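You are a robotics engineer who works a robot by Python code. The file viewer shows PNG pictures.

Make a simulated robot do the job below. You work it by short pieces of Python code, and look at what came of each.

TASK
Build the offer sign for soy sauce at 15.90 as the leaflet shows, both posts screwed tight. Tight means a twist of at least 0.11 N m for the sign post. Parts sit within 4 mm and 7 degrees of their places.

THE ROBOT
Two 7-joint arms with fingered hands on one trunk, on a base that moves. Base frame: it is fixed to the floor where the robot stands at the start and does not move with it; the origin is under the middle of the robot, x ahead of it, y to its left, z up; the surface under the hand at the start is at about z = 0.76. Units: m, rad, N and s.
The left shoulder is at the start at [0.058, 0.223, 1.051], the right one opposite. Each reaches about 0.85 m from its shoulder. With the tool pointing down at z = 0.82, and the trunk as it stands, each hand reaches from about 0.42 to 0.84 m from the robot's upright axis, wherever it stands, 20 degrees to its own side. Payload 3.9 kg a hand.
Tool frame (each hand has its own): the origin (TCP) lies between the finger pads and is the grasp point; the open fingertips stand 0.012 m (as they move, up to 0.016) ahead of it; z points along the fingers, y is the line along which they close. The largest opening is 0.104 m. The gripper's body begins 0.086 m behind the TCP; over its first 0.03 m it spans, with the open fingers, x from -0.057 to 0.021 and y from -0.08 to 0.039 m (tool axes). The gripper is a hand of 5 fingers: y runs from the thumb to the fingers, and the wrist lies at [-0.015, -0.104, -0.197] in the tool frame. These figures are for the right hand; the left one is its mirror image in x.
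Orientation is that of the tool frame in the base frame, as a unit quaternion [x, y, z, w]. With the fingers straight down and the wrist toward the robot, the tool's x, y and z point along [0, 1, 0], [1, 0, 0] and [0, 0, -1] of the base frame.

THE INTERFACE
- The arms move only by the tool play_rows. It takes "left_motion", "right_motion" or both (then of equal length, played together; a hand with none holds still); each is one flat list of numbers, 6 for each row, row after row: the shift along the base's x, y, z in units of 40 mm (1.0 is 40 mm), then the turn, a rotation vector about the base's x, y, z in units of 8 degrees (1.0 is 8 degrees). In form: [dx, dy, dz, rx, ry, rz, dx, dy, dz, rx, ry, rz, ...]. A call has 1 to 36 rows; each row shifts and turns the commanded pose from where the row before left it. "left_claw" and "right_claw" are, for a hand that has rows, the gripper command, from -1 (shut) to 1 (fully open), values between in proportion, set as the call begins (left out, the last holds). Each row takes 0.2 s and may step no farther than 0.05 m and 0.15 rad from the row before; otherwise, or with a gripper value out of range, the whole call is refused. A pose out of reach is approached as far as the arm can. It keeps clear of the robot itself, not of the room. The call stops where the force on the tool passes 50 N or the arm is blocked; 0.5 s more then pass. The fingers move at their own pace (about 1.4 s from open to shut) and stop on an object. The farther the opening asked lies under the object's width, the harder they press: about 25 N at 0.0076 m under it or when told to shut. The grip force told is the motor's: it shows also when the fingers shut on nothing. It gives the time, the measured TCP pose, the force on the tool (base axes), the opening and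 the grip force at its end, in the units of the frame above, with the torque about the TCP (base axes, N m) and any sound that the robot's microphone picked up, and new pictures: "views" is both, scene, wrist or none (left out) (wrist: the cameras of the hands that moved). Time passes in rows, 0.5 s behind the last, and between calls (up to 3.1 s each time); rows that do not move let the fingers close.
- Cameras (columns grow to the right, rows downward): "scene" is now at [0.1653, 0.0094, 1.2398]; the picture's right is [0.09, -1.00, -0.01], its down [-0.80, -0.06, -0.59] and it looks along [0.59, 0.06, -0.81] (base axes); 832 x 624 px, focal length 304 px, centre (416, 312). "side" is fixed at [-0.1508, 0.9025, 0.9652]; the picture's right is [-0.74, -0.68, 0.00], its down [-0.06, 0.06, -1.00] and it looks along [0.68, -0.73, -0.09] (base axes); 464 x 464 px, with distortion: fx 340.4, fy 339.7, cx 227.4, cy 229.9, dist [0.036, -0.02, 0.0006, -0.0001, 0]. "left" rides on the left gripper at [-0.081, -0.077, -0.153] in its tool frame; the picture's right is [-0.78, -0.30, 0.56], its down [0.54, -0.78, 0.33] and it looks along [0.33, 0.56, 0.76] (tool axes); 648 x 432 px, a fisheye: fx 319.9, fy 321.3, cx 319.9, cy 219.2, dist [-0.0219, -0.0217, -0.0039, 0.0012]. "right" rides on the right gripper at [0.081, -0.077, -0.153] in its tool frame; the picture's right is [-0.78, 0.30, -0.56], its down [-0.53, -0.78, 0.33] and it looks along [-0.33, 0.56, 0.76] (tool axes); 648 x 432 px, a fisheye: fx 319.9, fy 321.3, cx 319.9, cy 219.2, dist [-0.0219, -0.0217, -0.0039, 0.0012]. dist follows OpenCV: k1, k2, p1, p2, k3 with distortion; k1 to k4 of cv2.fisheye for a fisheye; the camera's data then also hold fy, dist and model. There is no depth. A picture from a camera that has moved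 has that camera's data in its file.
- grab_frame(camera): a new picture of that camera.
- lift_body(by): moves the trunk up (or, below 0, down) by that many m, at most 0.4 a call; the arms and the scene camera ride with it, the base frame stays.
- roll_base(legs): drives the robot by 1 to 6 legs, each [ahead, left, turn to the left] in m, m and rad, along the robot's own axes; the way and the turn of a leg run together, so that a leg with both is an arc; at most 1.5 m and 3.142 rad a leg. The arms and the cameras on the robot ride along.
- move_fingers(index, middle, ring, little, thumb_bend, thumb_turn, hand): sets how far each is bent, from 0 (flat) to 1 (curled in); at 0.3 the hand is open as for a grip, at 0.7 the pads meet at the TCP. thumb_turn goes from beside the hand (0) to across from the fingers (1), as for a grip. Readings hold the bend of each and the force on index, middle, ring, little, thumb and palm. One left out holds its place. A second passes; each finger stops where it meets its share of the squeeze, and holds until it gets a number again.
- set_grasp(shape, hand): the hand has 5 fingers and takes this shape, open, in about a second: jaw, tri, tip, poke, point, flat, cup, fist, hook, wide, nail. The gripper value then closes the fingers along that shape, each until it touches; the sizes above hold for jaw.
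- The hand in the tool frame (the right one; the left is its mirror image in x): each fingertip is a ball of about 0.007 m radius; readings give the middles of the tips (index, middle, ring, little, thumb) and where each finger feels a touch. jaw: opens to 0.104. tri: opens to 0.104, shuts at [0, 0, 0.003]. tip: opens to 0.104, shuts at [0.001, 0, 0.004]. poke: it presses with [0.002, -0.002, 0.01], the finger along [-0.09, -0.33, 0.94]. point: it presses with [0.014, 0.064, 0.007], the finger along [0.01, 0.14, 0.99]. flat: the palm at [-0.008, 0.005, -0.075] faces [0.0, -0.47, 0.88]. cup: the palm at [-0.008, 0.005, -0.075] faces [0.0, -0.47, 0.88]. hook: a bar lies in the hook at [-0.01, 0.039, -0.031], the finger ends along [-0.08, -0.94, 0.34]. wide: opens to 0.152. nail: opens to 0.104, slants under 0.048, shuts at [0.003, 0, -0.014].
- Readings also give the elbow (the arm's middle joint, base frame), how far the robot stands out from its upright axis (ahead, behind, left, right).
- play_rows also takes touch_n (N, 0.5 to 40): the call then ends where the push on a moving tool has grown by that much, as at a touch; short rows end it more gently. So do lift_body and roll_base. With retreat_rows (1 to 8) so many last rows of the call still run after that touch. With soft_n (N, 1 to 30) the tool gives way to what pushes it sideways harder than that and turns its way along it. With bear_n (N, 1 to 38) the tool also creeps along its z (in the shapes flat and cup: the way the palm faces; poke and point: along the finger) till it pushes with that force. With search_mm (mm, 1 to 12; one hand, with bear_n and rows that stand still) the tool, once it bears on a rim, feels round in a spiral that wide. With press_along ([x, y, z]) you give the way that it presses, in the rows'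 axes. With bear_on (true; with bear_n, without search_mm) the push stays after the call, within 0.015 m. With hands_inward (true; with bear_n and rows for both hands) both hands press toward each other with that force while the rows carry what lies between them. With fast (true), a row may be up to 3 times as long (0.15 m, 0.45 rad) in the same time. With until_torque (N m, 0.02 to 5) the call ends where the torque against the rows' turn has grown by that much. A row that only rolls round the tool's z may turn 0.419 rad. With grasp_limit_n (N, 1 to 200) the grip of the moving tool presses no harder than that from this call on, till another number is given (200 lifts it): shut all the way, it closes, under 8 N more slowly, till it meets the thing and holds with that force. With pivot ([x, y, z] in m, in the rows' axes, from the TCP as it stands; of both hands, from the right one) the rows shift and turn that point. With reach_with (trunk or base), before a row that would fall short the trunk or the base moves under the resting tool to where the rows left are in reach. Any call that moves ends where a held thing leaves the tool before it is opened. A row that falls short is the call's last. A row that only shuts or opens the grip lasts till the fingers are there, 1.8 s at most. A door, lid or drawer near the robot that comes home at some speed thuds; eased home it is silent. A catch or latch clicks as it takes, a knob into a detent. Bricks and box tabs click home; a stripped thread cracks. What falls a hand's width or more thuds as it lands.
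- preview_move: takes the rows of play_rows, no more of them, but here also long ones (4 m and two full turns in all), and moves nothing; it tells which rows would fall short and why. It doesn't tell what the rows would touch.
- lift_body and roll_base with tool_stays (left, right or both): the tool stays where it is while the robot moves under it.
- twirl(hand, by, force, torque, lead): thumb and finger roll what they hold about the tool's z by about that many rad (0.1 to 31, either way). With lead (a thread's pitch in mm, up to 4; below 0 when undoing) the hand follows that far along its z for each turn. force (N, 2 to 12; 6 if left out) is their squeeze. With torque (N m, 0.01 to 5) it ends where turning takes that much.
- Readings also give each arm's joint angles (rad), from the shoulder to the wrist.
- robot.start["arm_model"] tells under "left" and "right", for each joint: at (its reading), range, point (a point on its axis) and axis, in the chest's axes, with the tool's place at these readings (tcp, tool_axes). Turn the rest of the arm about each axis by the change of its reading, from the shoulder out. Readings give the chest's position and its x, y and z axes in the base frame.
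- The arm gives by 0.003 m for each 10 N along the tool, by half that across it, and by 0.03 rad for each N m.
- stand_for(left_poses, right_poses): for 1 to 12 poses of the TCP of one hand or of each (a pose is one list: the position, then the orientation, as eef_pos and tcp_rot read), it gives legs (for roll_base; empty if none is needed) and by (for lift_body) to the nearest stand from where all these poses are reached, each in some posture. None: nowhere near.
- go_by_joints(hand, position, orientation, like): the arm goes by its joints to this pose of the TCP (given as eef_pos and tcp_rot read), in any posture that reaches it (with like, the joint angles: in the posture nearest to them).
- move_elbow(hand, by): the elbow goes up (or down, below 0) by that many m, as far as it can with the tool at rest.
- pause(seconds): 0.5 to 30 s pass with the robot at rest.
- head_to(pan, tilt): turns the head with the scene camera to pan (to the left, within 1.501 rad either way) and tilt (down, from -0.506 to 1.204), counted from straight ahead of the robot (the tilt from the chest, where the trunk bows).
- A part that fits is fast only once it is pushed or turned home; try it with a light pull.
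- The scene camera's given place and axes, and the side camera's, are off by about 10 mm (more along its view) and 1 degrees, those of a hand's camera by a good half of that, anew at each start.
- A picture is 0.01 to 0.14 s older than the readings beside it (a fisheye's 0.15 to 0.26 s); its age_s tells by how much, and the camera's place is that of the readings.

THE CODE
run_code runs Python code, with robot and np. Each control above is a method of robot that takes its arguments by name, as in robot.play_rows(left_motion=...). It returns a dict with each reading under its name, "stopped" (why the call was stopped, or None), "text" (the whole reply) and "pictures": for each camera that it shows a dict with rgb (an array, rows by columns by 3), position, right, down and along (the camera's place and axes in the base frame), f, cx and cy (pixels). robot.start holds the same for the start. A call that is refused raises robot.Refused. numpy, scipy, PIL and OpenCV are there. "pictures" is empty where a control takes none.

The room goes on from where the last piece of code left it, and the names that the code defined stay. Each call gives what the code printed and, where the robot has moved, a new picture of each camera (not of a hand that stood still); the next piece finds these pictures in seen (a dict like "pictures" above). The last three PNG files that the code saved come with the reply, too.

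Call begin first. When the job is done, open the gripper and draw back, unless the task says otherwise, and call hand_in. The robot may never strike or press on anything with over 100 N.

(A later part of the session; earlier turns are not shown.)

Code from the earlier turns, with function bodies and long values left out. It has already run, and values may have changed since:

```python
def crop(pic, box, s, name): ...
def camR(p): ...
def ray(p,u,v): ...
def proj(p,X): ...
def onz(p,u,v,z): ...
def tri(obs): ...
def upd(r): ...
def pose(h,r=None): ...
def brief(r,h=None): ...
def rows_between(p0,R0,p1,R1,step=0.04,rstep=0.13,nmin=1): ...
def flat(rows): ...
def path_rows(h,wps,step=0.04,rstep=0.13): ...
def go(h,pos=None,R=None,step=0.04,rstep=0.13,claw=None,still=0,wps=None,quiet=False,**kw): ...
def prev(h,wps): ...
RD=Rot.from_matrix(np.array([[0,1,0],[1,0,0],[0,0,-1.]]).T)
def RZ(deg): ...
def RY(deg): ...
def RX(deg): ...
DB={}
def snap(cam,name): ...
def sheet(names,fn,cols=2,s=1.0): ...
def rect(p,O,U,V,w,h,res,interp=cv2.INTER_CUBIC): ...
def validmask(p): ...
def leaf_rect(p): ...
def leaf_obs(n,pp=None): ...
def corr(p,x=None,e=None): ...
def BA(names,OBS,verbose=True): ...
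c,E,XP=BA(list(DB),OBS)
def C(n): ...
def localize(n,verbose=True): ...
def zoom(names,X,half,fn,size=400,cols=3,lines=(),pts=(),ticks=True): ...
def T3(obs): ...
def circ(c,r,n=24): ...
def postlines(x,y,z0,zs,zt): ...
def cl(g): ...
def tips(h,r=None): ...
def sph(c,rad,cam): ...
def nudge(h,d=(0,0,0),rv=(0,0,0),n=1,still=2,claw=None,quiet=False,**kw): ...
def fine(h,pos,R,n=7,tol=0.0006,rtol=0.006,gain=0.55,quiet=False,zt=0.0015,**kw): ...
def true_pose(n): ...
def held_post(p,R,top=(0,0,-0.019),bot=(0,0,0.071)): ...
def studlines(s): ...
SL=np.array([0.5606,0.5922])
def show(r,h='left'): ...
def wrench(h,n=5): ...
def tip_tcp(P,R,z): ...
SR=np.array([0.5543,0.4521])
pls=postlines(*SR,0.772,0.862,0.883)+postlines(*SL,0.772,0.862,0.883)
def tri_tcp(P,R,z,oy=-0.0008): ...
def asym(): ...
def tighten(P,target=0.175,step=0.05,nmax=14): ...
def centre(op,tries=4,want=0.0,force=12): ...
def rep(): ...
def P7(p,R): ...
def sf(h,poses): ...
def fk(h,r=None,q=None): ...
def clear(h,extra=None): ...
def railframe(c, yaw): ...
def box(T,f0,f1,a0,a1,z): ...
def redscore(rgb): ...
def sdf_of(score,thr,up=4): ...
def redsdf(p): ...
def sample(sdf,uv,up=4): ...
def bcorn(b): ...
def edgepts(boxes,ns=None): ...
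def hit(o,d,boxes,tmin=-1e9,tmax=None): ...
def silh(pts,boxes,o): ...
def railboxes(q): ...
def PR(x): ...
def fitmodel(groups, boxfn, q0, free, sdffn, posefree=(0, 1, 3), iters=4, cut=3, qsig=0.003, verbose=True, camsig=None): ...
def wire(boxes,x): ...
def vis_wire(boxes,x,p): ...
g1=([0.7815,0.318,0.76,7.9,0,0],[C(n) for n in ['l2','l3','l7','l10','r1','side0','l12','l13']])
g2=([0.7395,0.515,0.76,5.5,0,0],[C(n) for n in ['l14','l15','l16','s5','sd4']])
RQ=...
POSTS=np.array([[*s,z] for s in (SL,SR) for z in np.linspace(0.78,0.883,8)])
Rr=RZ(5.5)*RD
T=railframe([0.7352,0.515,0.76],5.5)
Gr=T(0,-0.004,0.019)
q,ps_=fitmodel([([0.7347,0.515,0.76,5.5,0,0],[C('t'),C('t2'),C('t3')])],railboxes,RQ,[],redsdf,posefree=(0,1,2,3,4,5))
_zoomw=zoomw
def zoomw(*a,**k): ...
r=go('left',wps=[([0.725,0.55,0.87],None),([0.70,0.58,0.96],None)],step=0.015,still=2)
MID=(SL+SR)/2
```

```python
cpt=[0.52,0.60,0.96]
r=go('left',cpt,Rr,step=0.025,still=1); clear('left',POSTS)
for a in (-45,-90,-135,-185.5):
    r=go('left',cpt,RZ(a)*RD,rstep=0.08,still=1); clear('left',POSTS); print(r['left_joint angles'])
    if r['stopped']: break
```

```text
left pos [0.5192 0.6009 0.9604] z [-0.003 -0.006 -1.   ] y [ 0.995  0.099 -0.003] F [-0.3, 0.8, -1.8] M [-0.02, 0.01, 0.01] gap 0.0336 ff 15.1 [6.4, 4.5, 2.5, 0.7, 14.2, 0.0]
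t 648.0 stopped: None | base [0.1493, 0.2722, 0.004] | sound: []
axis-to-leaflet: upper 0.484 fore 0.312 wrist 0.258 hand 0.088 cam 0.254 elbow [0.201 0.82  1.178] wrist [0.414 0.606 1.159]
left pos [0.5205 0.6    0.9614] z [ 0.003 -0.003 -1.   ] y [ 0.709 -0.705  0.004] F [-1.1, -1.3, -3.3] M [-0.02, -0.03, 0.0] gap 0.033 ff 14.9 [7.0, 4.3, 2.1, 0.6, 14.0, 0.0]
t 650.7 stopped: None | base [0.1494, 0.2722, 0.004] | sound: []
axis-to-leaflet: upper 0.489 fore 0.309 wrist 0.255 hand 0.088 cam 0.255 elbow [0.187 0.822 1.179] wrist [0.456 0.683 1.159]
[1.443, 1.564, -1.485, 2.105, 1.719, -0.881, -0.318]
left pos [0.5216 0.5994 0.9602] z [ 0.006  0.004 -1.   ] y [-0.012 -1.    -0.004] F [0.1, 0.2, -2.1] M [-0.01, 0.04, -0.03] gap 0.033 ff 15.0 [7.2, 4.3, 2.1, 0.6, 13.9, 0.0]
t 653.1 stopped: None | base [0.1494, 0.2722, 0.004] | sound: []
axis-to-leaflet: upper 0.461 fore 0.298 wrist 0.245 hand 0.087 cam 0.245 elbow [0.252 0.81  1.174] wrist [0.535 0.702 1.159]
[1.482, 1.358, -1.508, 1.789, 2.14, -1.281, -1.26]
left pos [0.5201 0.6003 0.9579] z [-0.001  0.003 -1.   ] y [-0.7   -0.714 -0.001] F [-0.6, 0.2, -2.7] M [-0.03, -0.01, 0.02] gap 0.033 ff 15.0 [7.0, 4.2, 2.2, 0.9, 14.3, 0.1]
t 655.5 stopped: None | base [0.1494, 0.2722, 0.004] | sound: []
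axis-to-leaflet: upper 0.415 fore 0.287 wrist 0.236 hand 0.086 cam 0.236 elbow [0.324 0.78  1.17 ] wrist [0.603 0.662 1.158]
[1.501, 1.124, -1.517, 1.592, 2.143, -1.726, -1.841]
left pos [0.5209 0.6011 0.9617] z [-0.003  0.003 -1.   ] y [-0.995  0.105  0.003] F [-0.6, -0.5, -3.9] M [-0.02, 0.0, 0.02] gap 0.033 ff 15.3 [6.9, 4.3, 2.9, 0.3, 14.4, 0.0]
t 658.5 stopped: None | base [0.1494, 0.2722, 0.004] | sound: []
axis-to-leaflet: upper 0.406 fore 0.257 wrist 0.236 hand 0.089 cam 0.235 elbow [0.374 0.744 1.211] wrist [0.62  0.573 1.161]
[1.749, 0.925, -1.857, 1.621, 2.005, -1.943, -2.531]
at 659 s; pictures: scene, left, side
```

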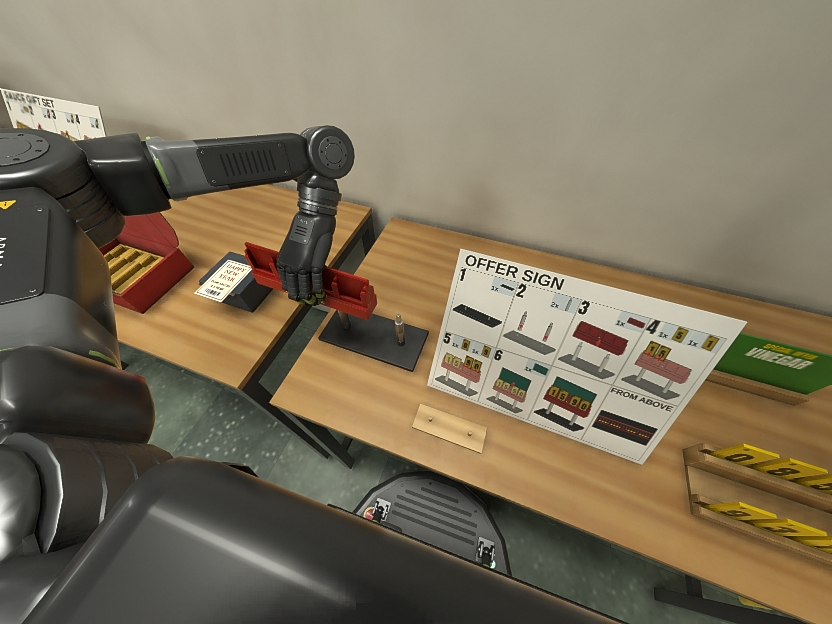

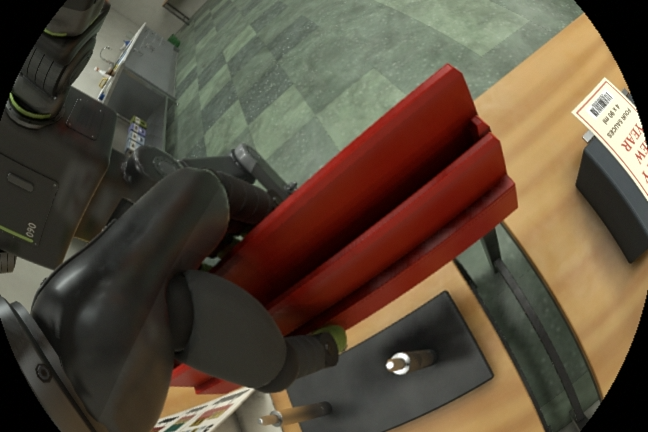

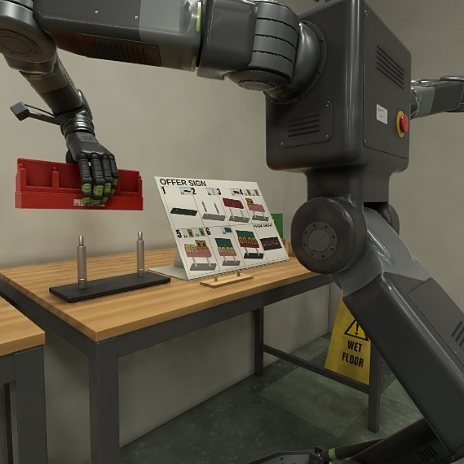

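```python
Rp=RZ(-186)*RD
r=go('left',wps=[([*MID,0.95],Rp),([*MID,0.92],Rp)],step=0.015,still=3); clear('left')
def look3(tag):
    snap('left','t'); snap('side','t2'); snap('scene','t3'); E.pop('t',None); E.pop('t2',None); localize('t3',False)
    for a,b in (('t','l'),('t2','sd'),('t3','s')):
        DB[b+tag]=DB[a]
        if a in E: E[b+tag]=E[a]
look3('A')
p,R=pose('left')
x0=[p[0],p[1],p[2]-0.019,177.5,0,0]
q,ps_=fitmodel([(x0,[C('t'),C('t2'),C('t3')])],railboxes,RQ,[],redsdf,posefree=(0,1,2,3,4,5))
print('target',MID,180-np.degrees(np.arctan2(*(SL-SR))))
zoomw(['t','t2','t3'],[*MID,0.89],0.14,'a.png',[(railboxes(RQ),ps_[0])],size=800,cols=2,extra=pls)
```

```text
left pos [0.5568 0.5217 0.9199] z [ 0.001 -0.001 -1.   ] y [-0.995  0.1   -0.001] F [-0.4, 0.0, -3.6] M [-0.01, -0.02, 0.03] gap 0.0332 ff 14.6 [6.5, 4.4, 2.7, 0.1, 13.8, 0.1]
t 661.0 stopped: None | base [0.1494, 0.2722, 0.004] | sound: []
axis-to-leaflet: upper 0.416 fore 0.170 wrist 0.150 hand 0.148 cam 0.150 elbow [0.431 0.684 1.188] wrist [0.657 0.494 1.118]
n 441 median |res| px 0.46 poses [array([  0.5594,   0.5209,   0.8988, 178.1418,   1.3456,  -1.5511])]
target [0.5575 0.5222] 177.42526478876206
at 661 s; pictures: scene, left, side, a.png
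```

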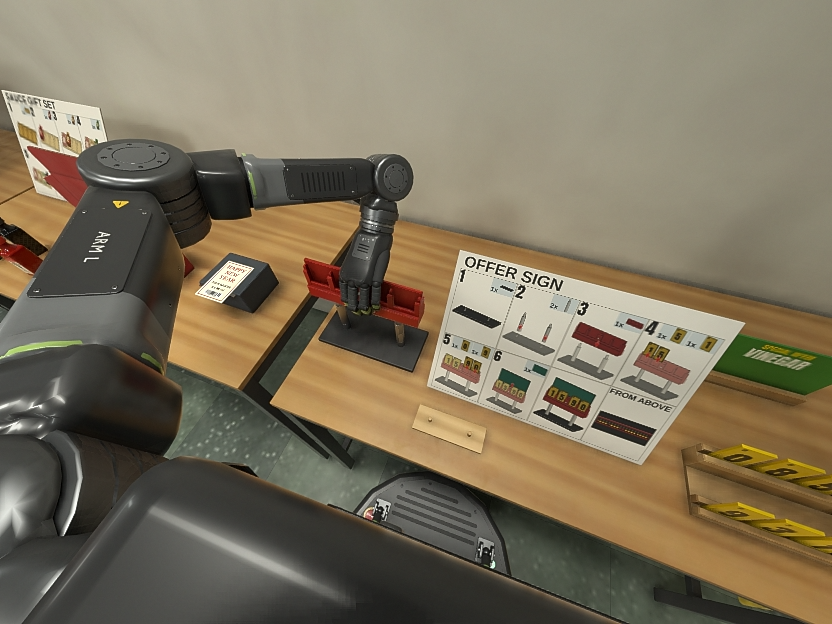

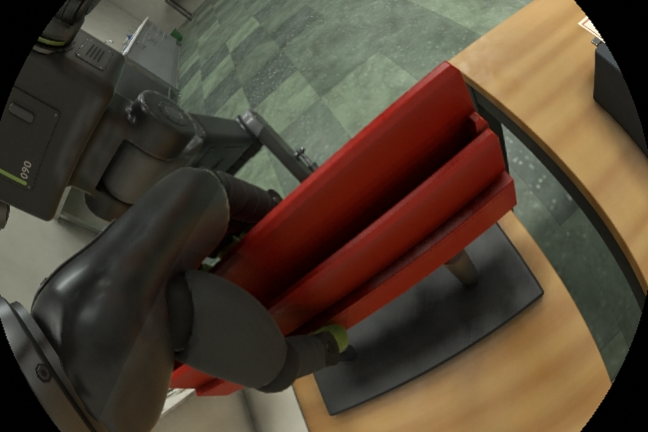

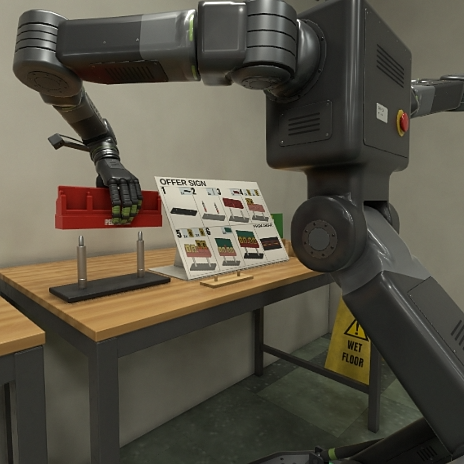

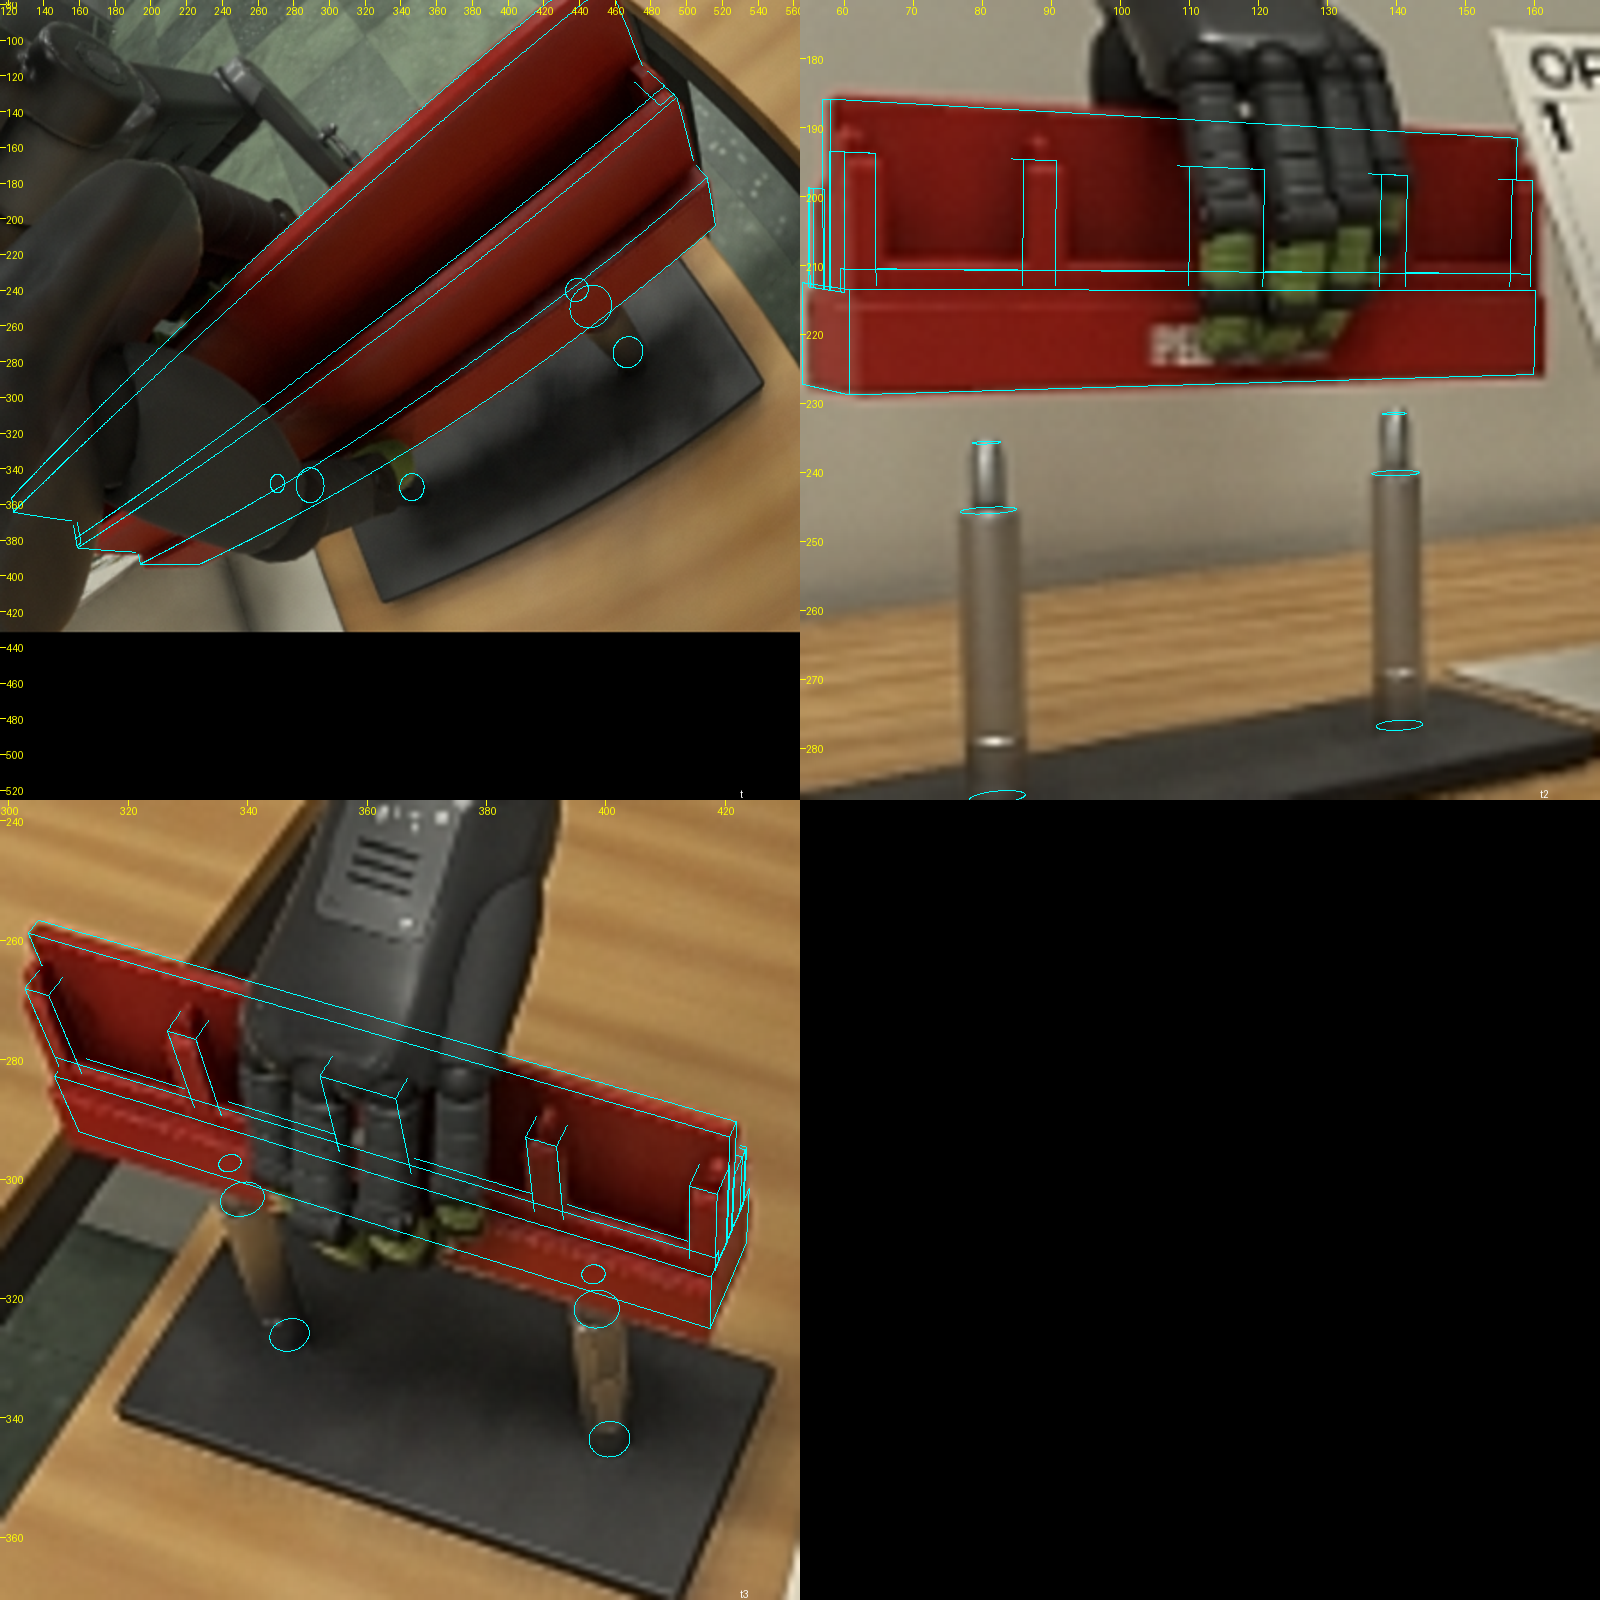

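```python
Q0=dict(RQ); sh=0.002
Q0.update(W=0.020,hb=0.027,r0=RQ['r0']-sh,c0=RQ['c0']-sh,c1=RQ['c1']-sh,d1=RQ['d1']-sh,hl=0.040)
xa=ps_[0].copy(); xa[0]-=sh
G1=([0.7812,0.3178,0.76,8.3,0,0],g1[1]); G2=([0.7367,0.5152,0.76,5.48,0,0],g2[1]); G3=(xa,[C('lA'),C('sdA'),C('sA')])
RQ2,ps2=fitmodel([G1,G2,G3],railboxes,Q0,['L','W','hb','r0','hr','c0','c1','H','d1','hd','ac','a1','a2','a3'],redsdf,posefree=(0,1,2,3,4,5),iters=3,qsig=0.001)
zoomw(['lA','sdA','sA'],[*MID,0.90],0.14,'a.png',[(railboxes(RQ2),ps2[2])],size=800,cols=2,extra=pls)
```

```text
n 2718 median |res| px 0.3 poses [array([ 0.7801,  0.3175,  0.7602,  8.308 , -1.8364, -0.0848]), array([ 0.7365,  0.5146,  0.7586,  5.358 , -2.0563, -0.408 ]), array([  0.558 ,   0.5211,   0.8981, 178.2326,  -0.6405,  -1.513 ])]
{'L': 116.7, 'W': 19.1, 'hb': 27.1, 'r0': -12.8, 'hr': 58.3, 'c0': -0.1, 'c1': 6.0, 'H': 84.8, 'd1': 15.7, 'hd': 69.4, 'ac': 12.6, 'a1': 55.6, 'a2': 65.6, 'a3': 108.2}
at 661 s; pictures: a.png
```

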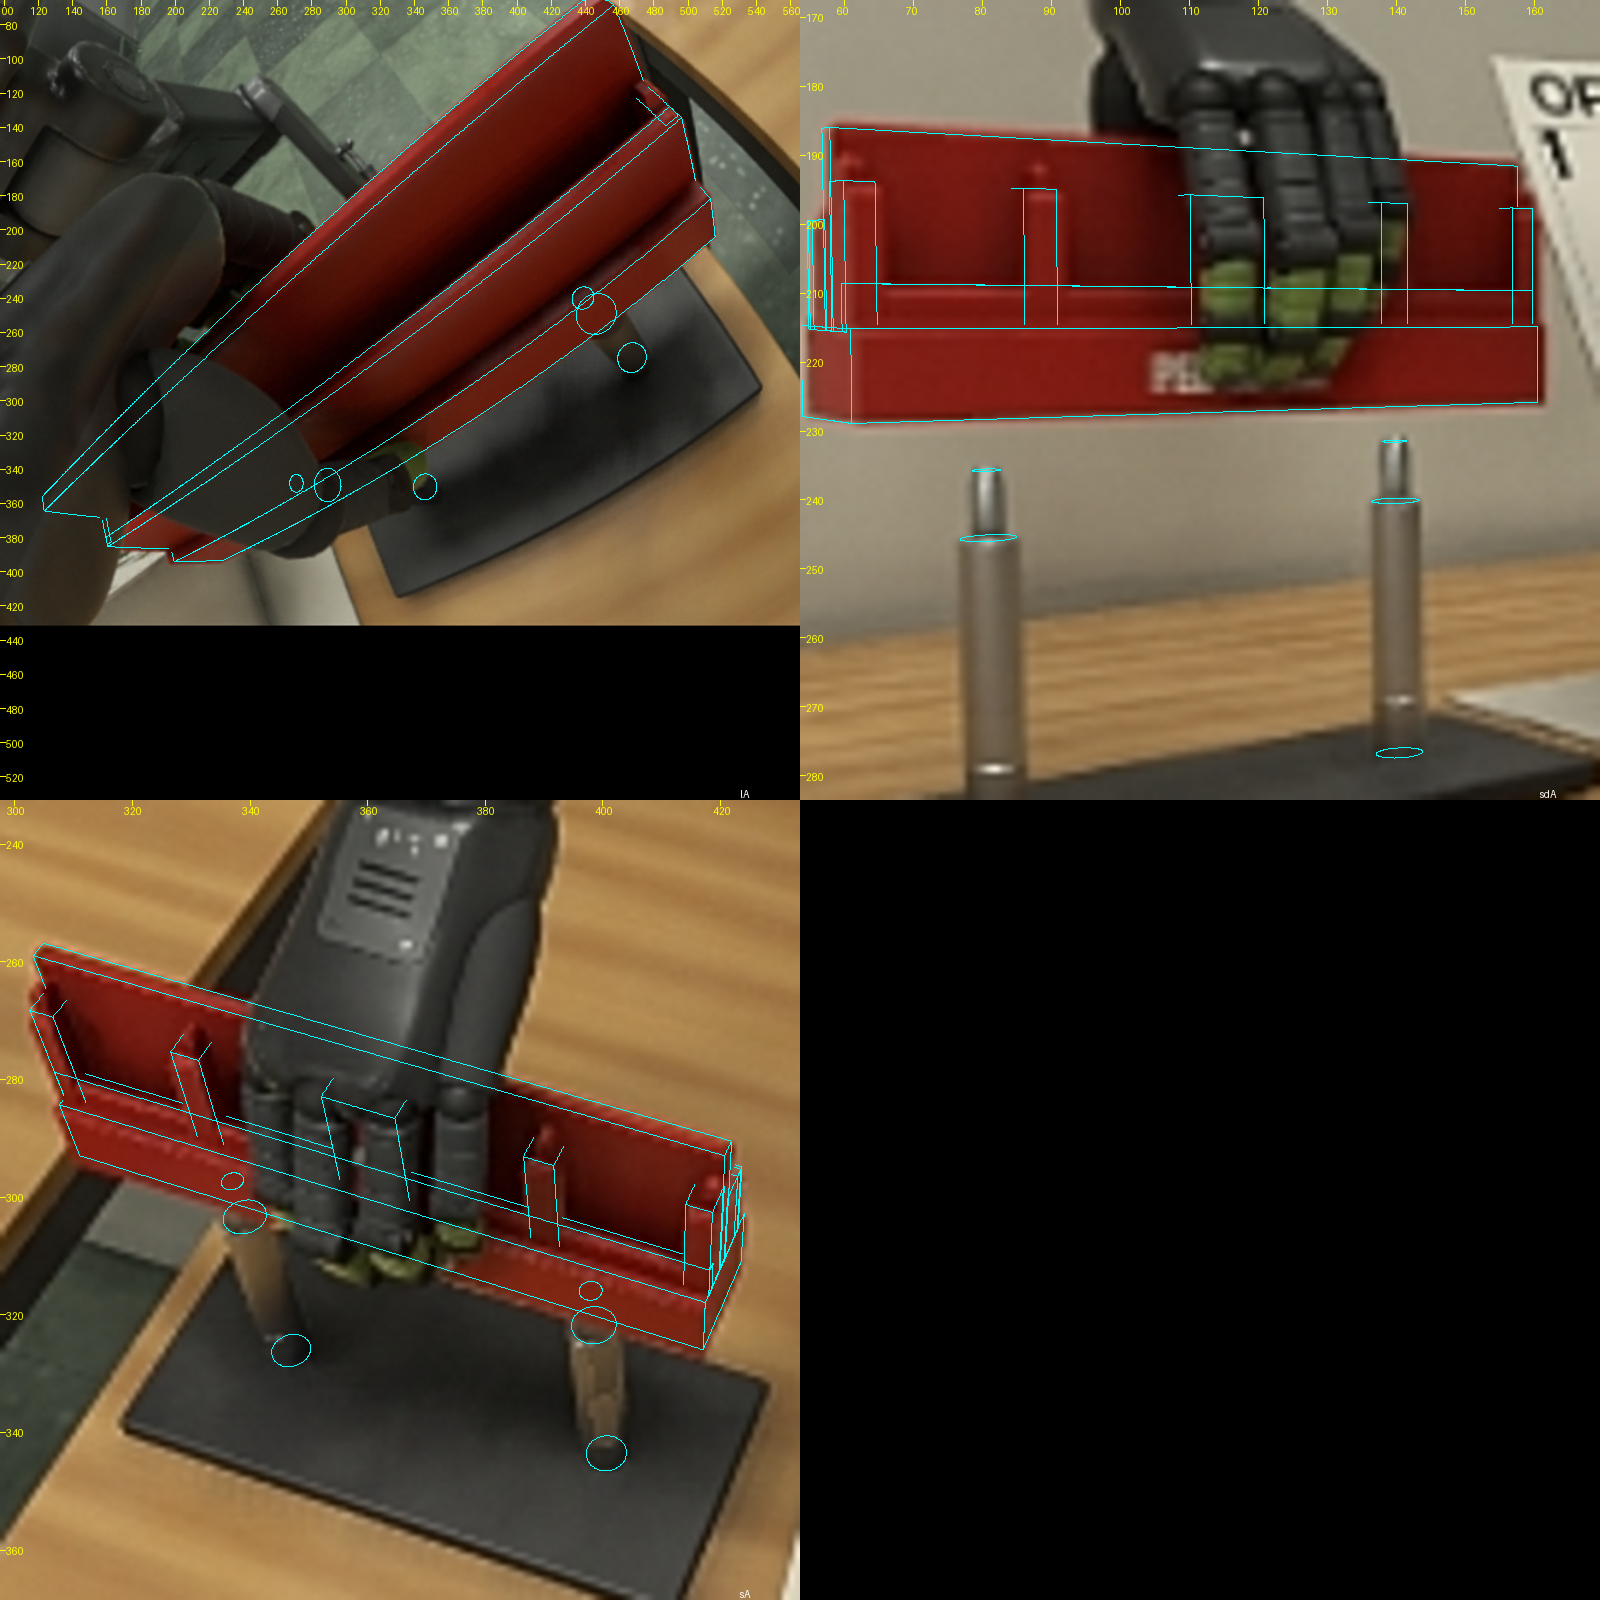

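```python
RQ3=dict(Q0); RQ3.update(L=0.1166,hb=0.0262,hl=0.038,W=0.020)
r=nudge('left',(0.0005,0.002,-0.008),np.radians([-1.5,0,-0.8]),n=3,still=3,pivot=[0,0,-0.02])
look3('B')
p,R=pose('left')
for vs in (['lB','sdB','sB'],['lB'],['sdB','sB']):
    q,ps_=fitmodel([([0.557,0.522,0.890,177.5,0,0],[C(v) for v in vs])],railboxes,RQ3,[],redsdf,posefree=(0,1,2,3,4,5))
zoomw(['lB','sdB','sB'],[*MID,0.88],0.14,'a.png',[(railboxes(RQ3),ps_[0])],size=800,cols=2,extra=pls)
```

```text
left pos [0.5567 0.524  0.912 ] z [-0.   -0.03 -1.  ] y [-0.993  0.117 -0.003] F [-0.1, 0.2, -2.2] M [0.0, -0.03, 0.0] gap 0.0332 ff 15.2 [6.5, 4.5, 2.7, 0.1, 13.8, 0.1]
t 662.2 stopped: None | base [0.1494, 0.2722, 0.004] | sound: []
n 450 median |res| px 0.46 poses [array([  0.5578,   0.5232,   0.8907, 177.2649,   1.1323,   0.1841])]
n 102 median |res| px 0.35 poses [array([  0.558 ,   0.5232,   0.8911, 177.335 ,   0.9257,   0.2423])]
n 351 median |res| px 0.18 poses [array([  0.5549,   0.5227,   0.8913, 177.8098,   0.6686,   0.0425])]
at 662 s; pictures: scene, left, side, a.png
```

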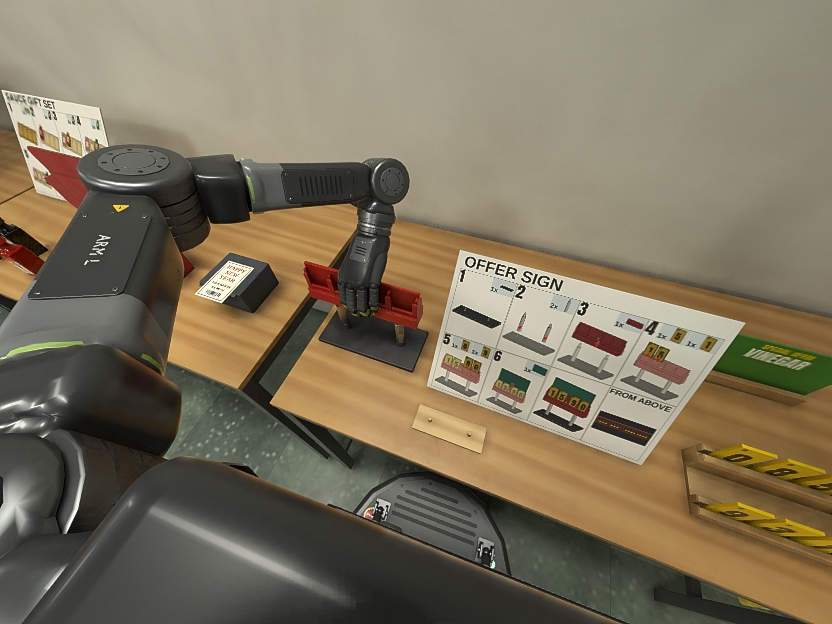

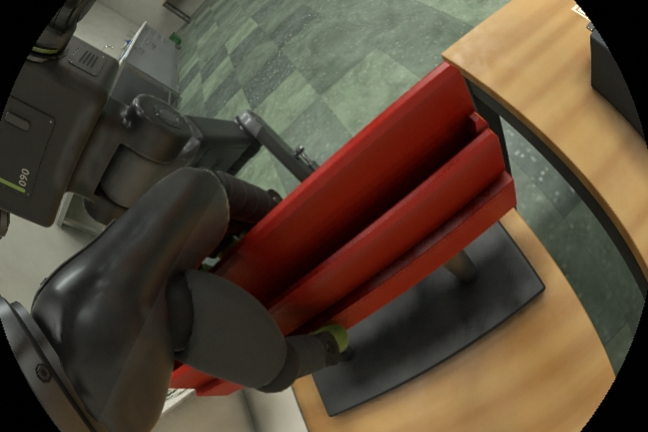

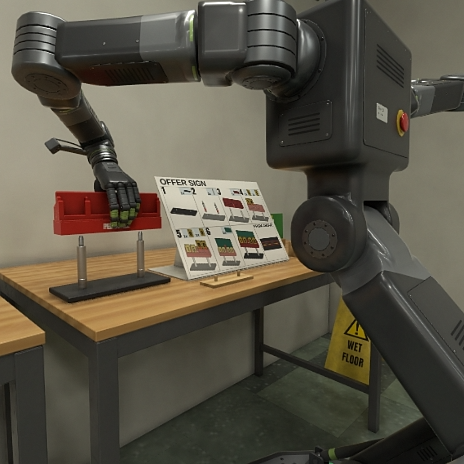

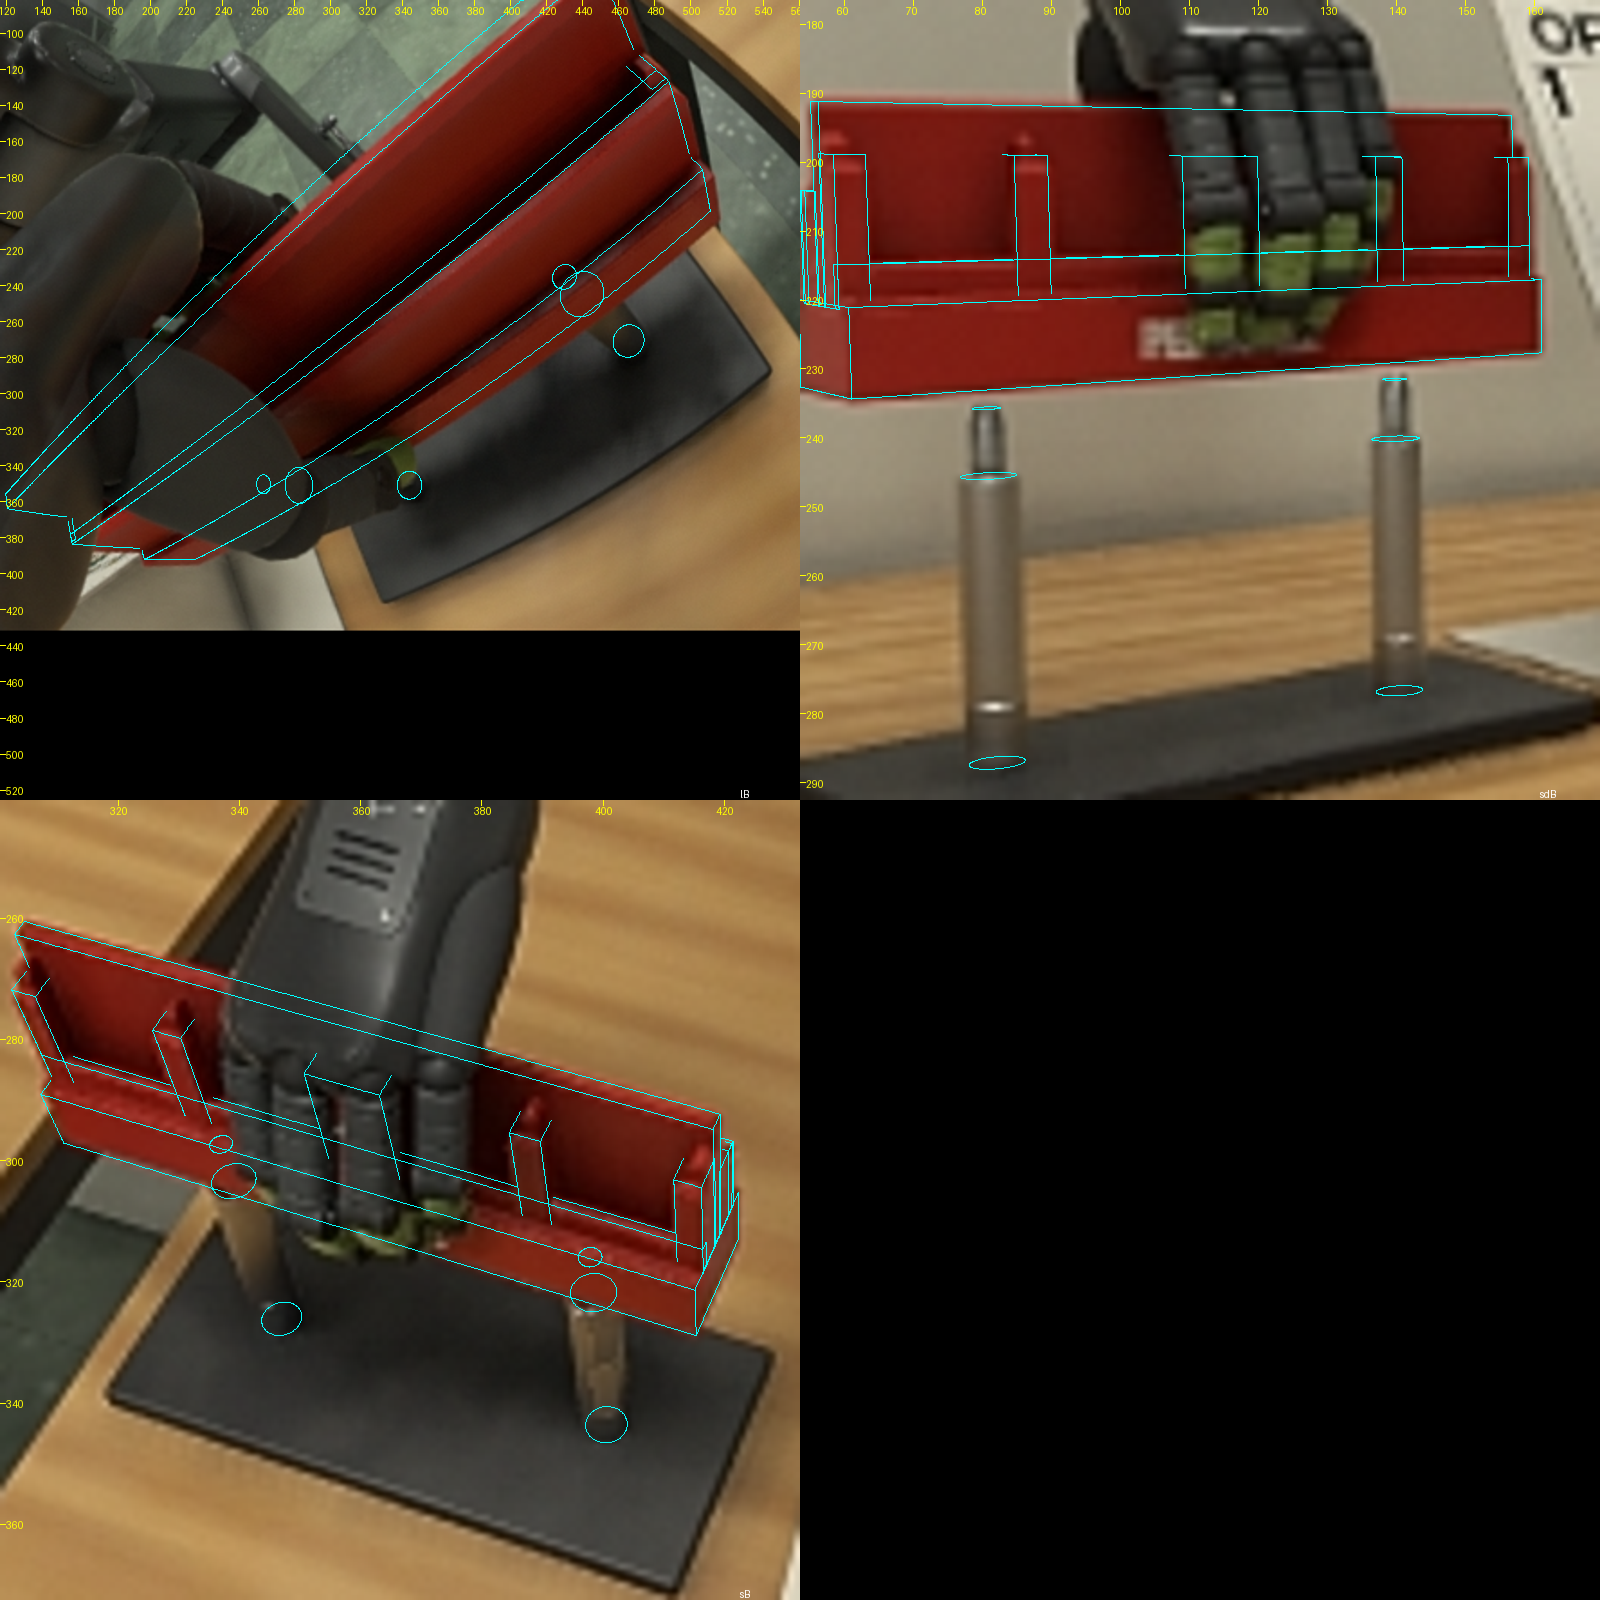

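```python
r=nudge('left',(0,-0.0004,-0.032),n=20,touch_n=3,still=0)
look3('C')
zoom(['sdC'],[*MID,0.88],0.14,'a.png',size=1000,cols=1)
```

```text
left pos [0.5579 0.5235 0.9055] z [-0.   -0.03 -1.  ] y [-0.993  0.117 -0.003] F [-0.2, 0.3, -3.0] M [0.01, 0.02, 0.0] gap 0.0339 ff 14.7 [6.3, 5.2, 2.7, 0.1, 14.4, 0.1]
t 663.9 stopped: stopped in row 6 (left hand): the force on the tool changed by as much as was asked; the commanded pose now lies on the row's line, as far along as the tool got | base [0.1494, 0.2722, 0.004] | sound: []
at 664 s; pictures: scene, left, side, a.png
```

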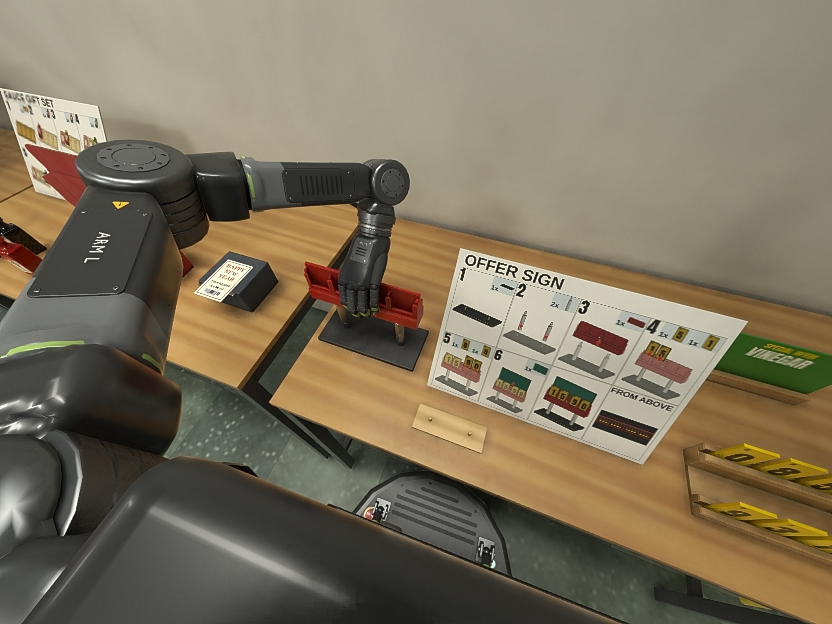

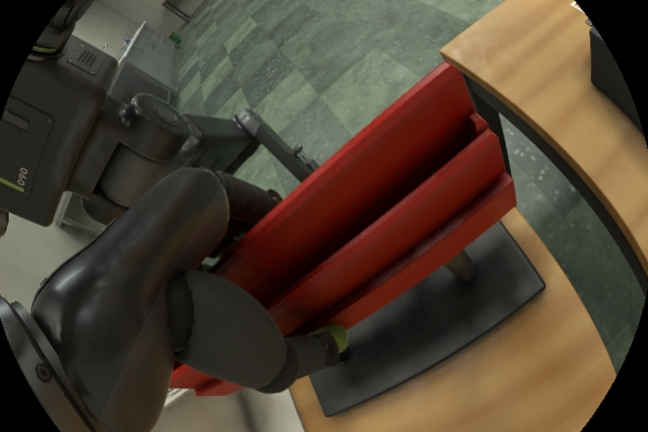

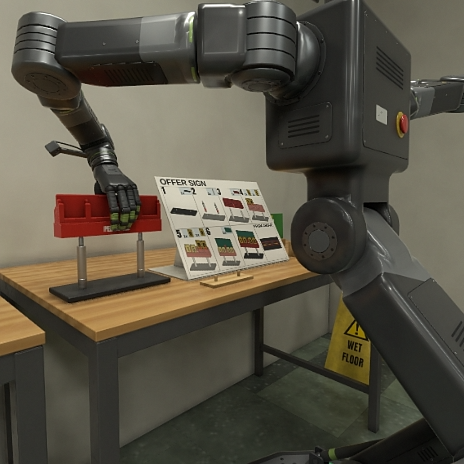

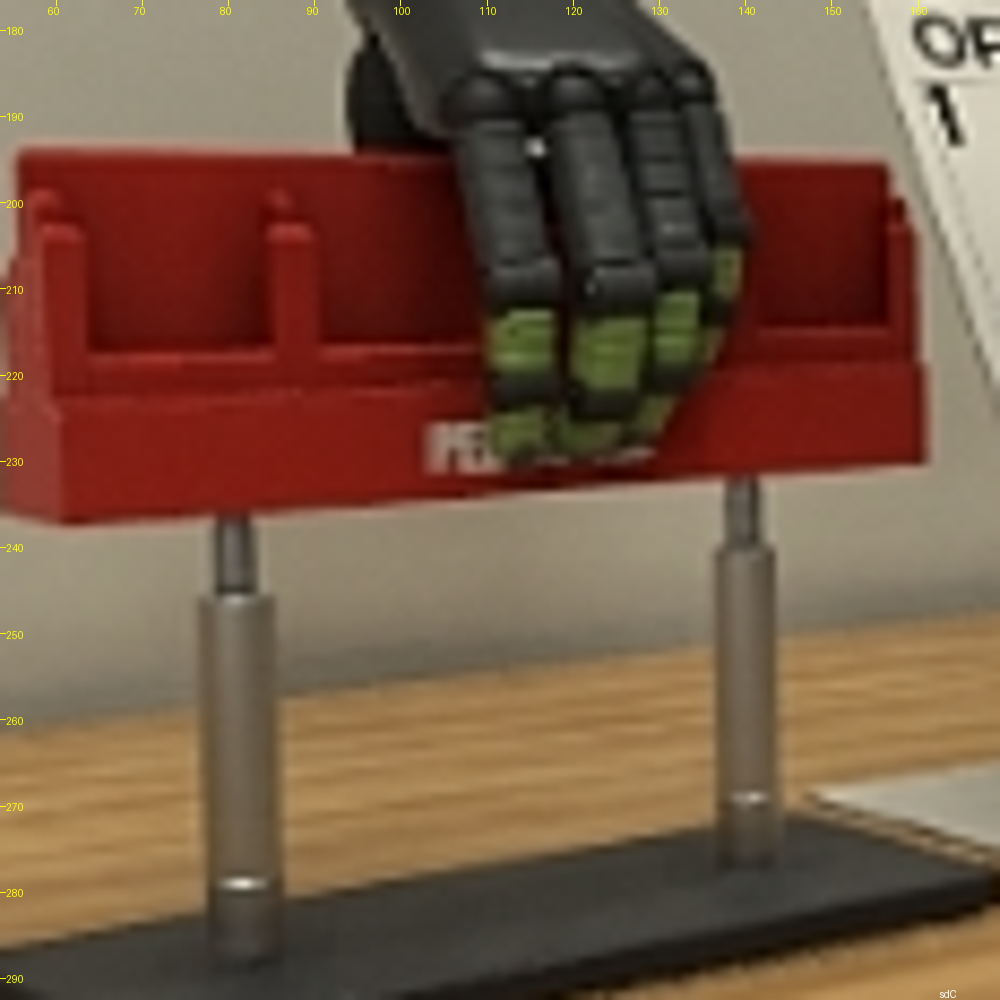

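```python
r=nudge('left',still=3,bear_n=5,search_mm=4,press_along=[0,0,-1]); print(r.get('left_mean force'))
look3('C')
q,ps_=fitmodel([([0.557,0.522,pose('left')[0][2]-0.021,177.5,0,0],[C('lC')])],railboxes,RQ3,[],redsdf,posefree=(0,1,2,3,4,5))
zoom(['sdC'],[*MID,0.88],0.14,'a.png',size=1000,cols=1)
```

```text
left pos [0.5595 0.5242 0.8833] z [ 0.01  -0.032 -0.999] y [-0.993  0.114 -0.013] F [-1.2, -0.2, -0.7] M [0.02, 0.03, -0.01] gap 0.0344 ff 15.1 [6.6, 4.4, 3.2, 0.1, 14.1, 0.1]
t 669.3 stopped: stopped in row 4 (left hand): it sank and bears again, or is held from two sides; the commanded pose is now the measured one | base [0.1494, 0.2722, 0.004] | sound: []
[0.9, 0.05, -0.71]
n 100 median |res| px 0.39 poses [array([  0.5626,   0.5233,   0.8631, 177.3674,   1.1527,   0.1069])]
at 669 s; pictures: scene, left, side, a.png
```

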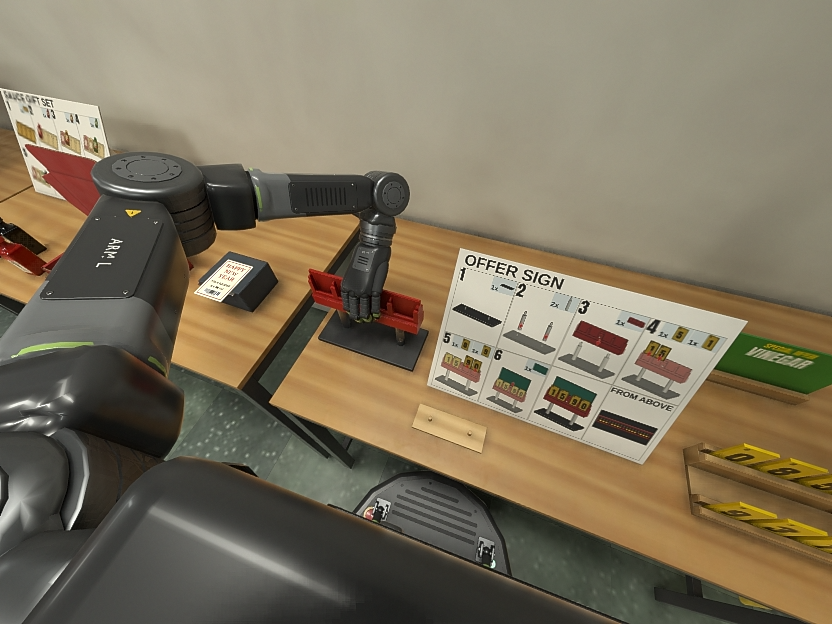

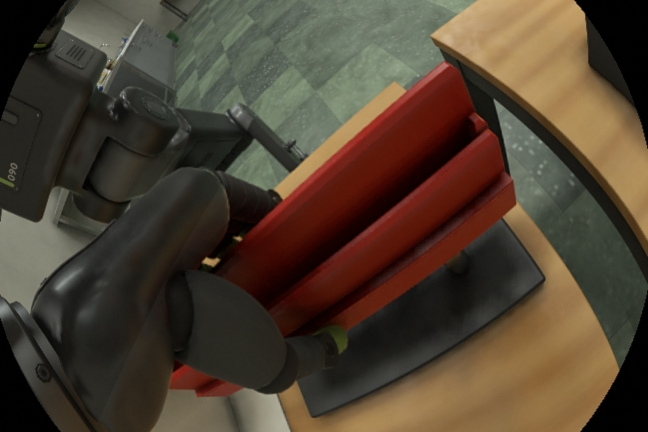

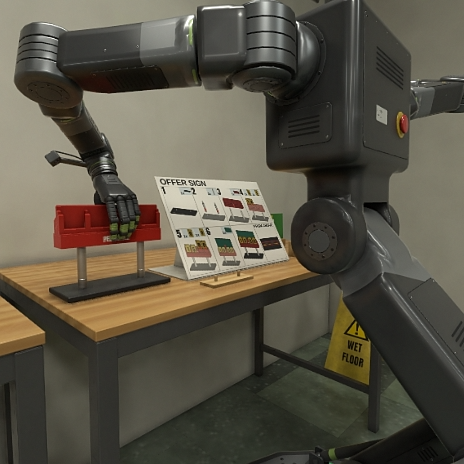

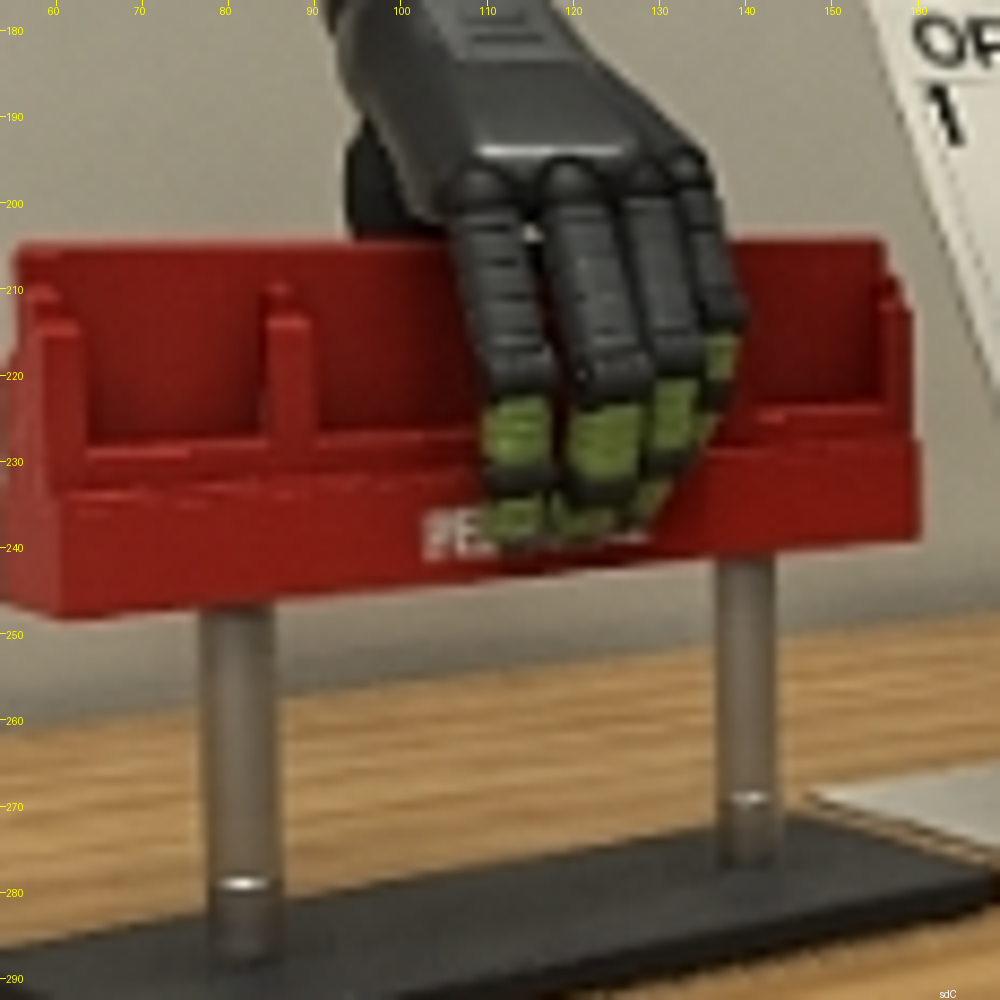

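```python
r=nudge('left',still=6,bear_n=10,press_along=[0,0,-1]); print(r.get('left_mean force')); print([k for k in r.keys() if k not in robot.start])
look3('D')
q,ps_=fitmodel([([0.559,0.522,0.862,177.5,0,0],[C('sdD'),C('sD')])],railboxes,RQ3,[],redsdf,posefree=(0,1,2,3,4,5))
q,ps_=fitmodel([([0.559,0.522,0.862,177.5,0,0],[C('sdC'),C('sC')])],railboxes,RQ3,[],redsdf,posefree=(0,1,2,3,4,5))
```

```text
left pos [0.5606 0.5241 0.8825] z [ 0.009 -0.035 -0.999] y [-0.993  0.116 -0.013] F [0.6, 0.6, 8.0] M [-0.06, 0.07, 0.0] gap 0.0343 ff 15.4 [6.7, 4.5, 3.4, 0.3, 15.2, 0.0]
t 670.9 stopped: None | base [0.1494, 0.2722, 0.004] | sound: []
[0.54, 0.75, 5.84]
['left_mean force', 'left_touch', 'right_mean force', "left joints allow a turn about the tool's z of"]
n 305 median |res| px 0.27 poses [array([  0.5581,   0.5223,   0.8633, 177.5985,   0.6127,  -0.0887])]
n 306 median |res| px 0.28 poses [array([  0.558 ,   0.5224,   0.8633, 177.6182,   0.4817,  -0.0652])]
at 671 s; pictures: scene, side
```

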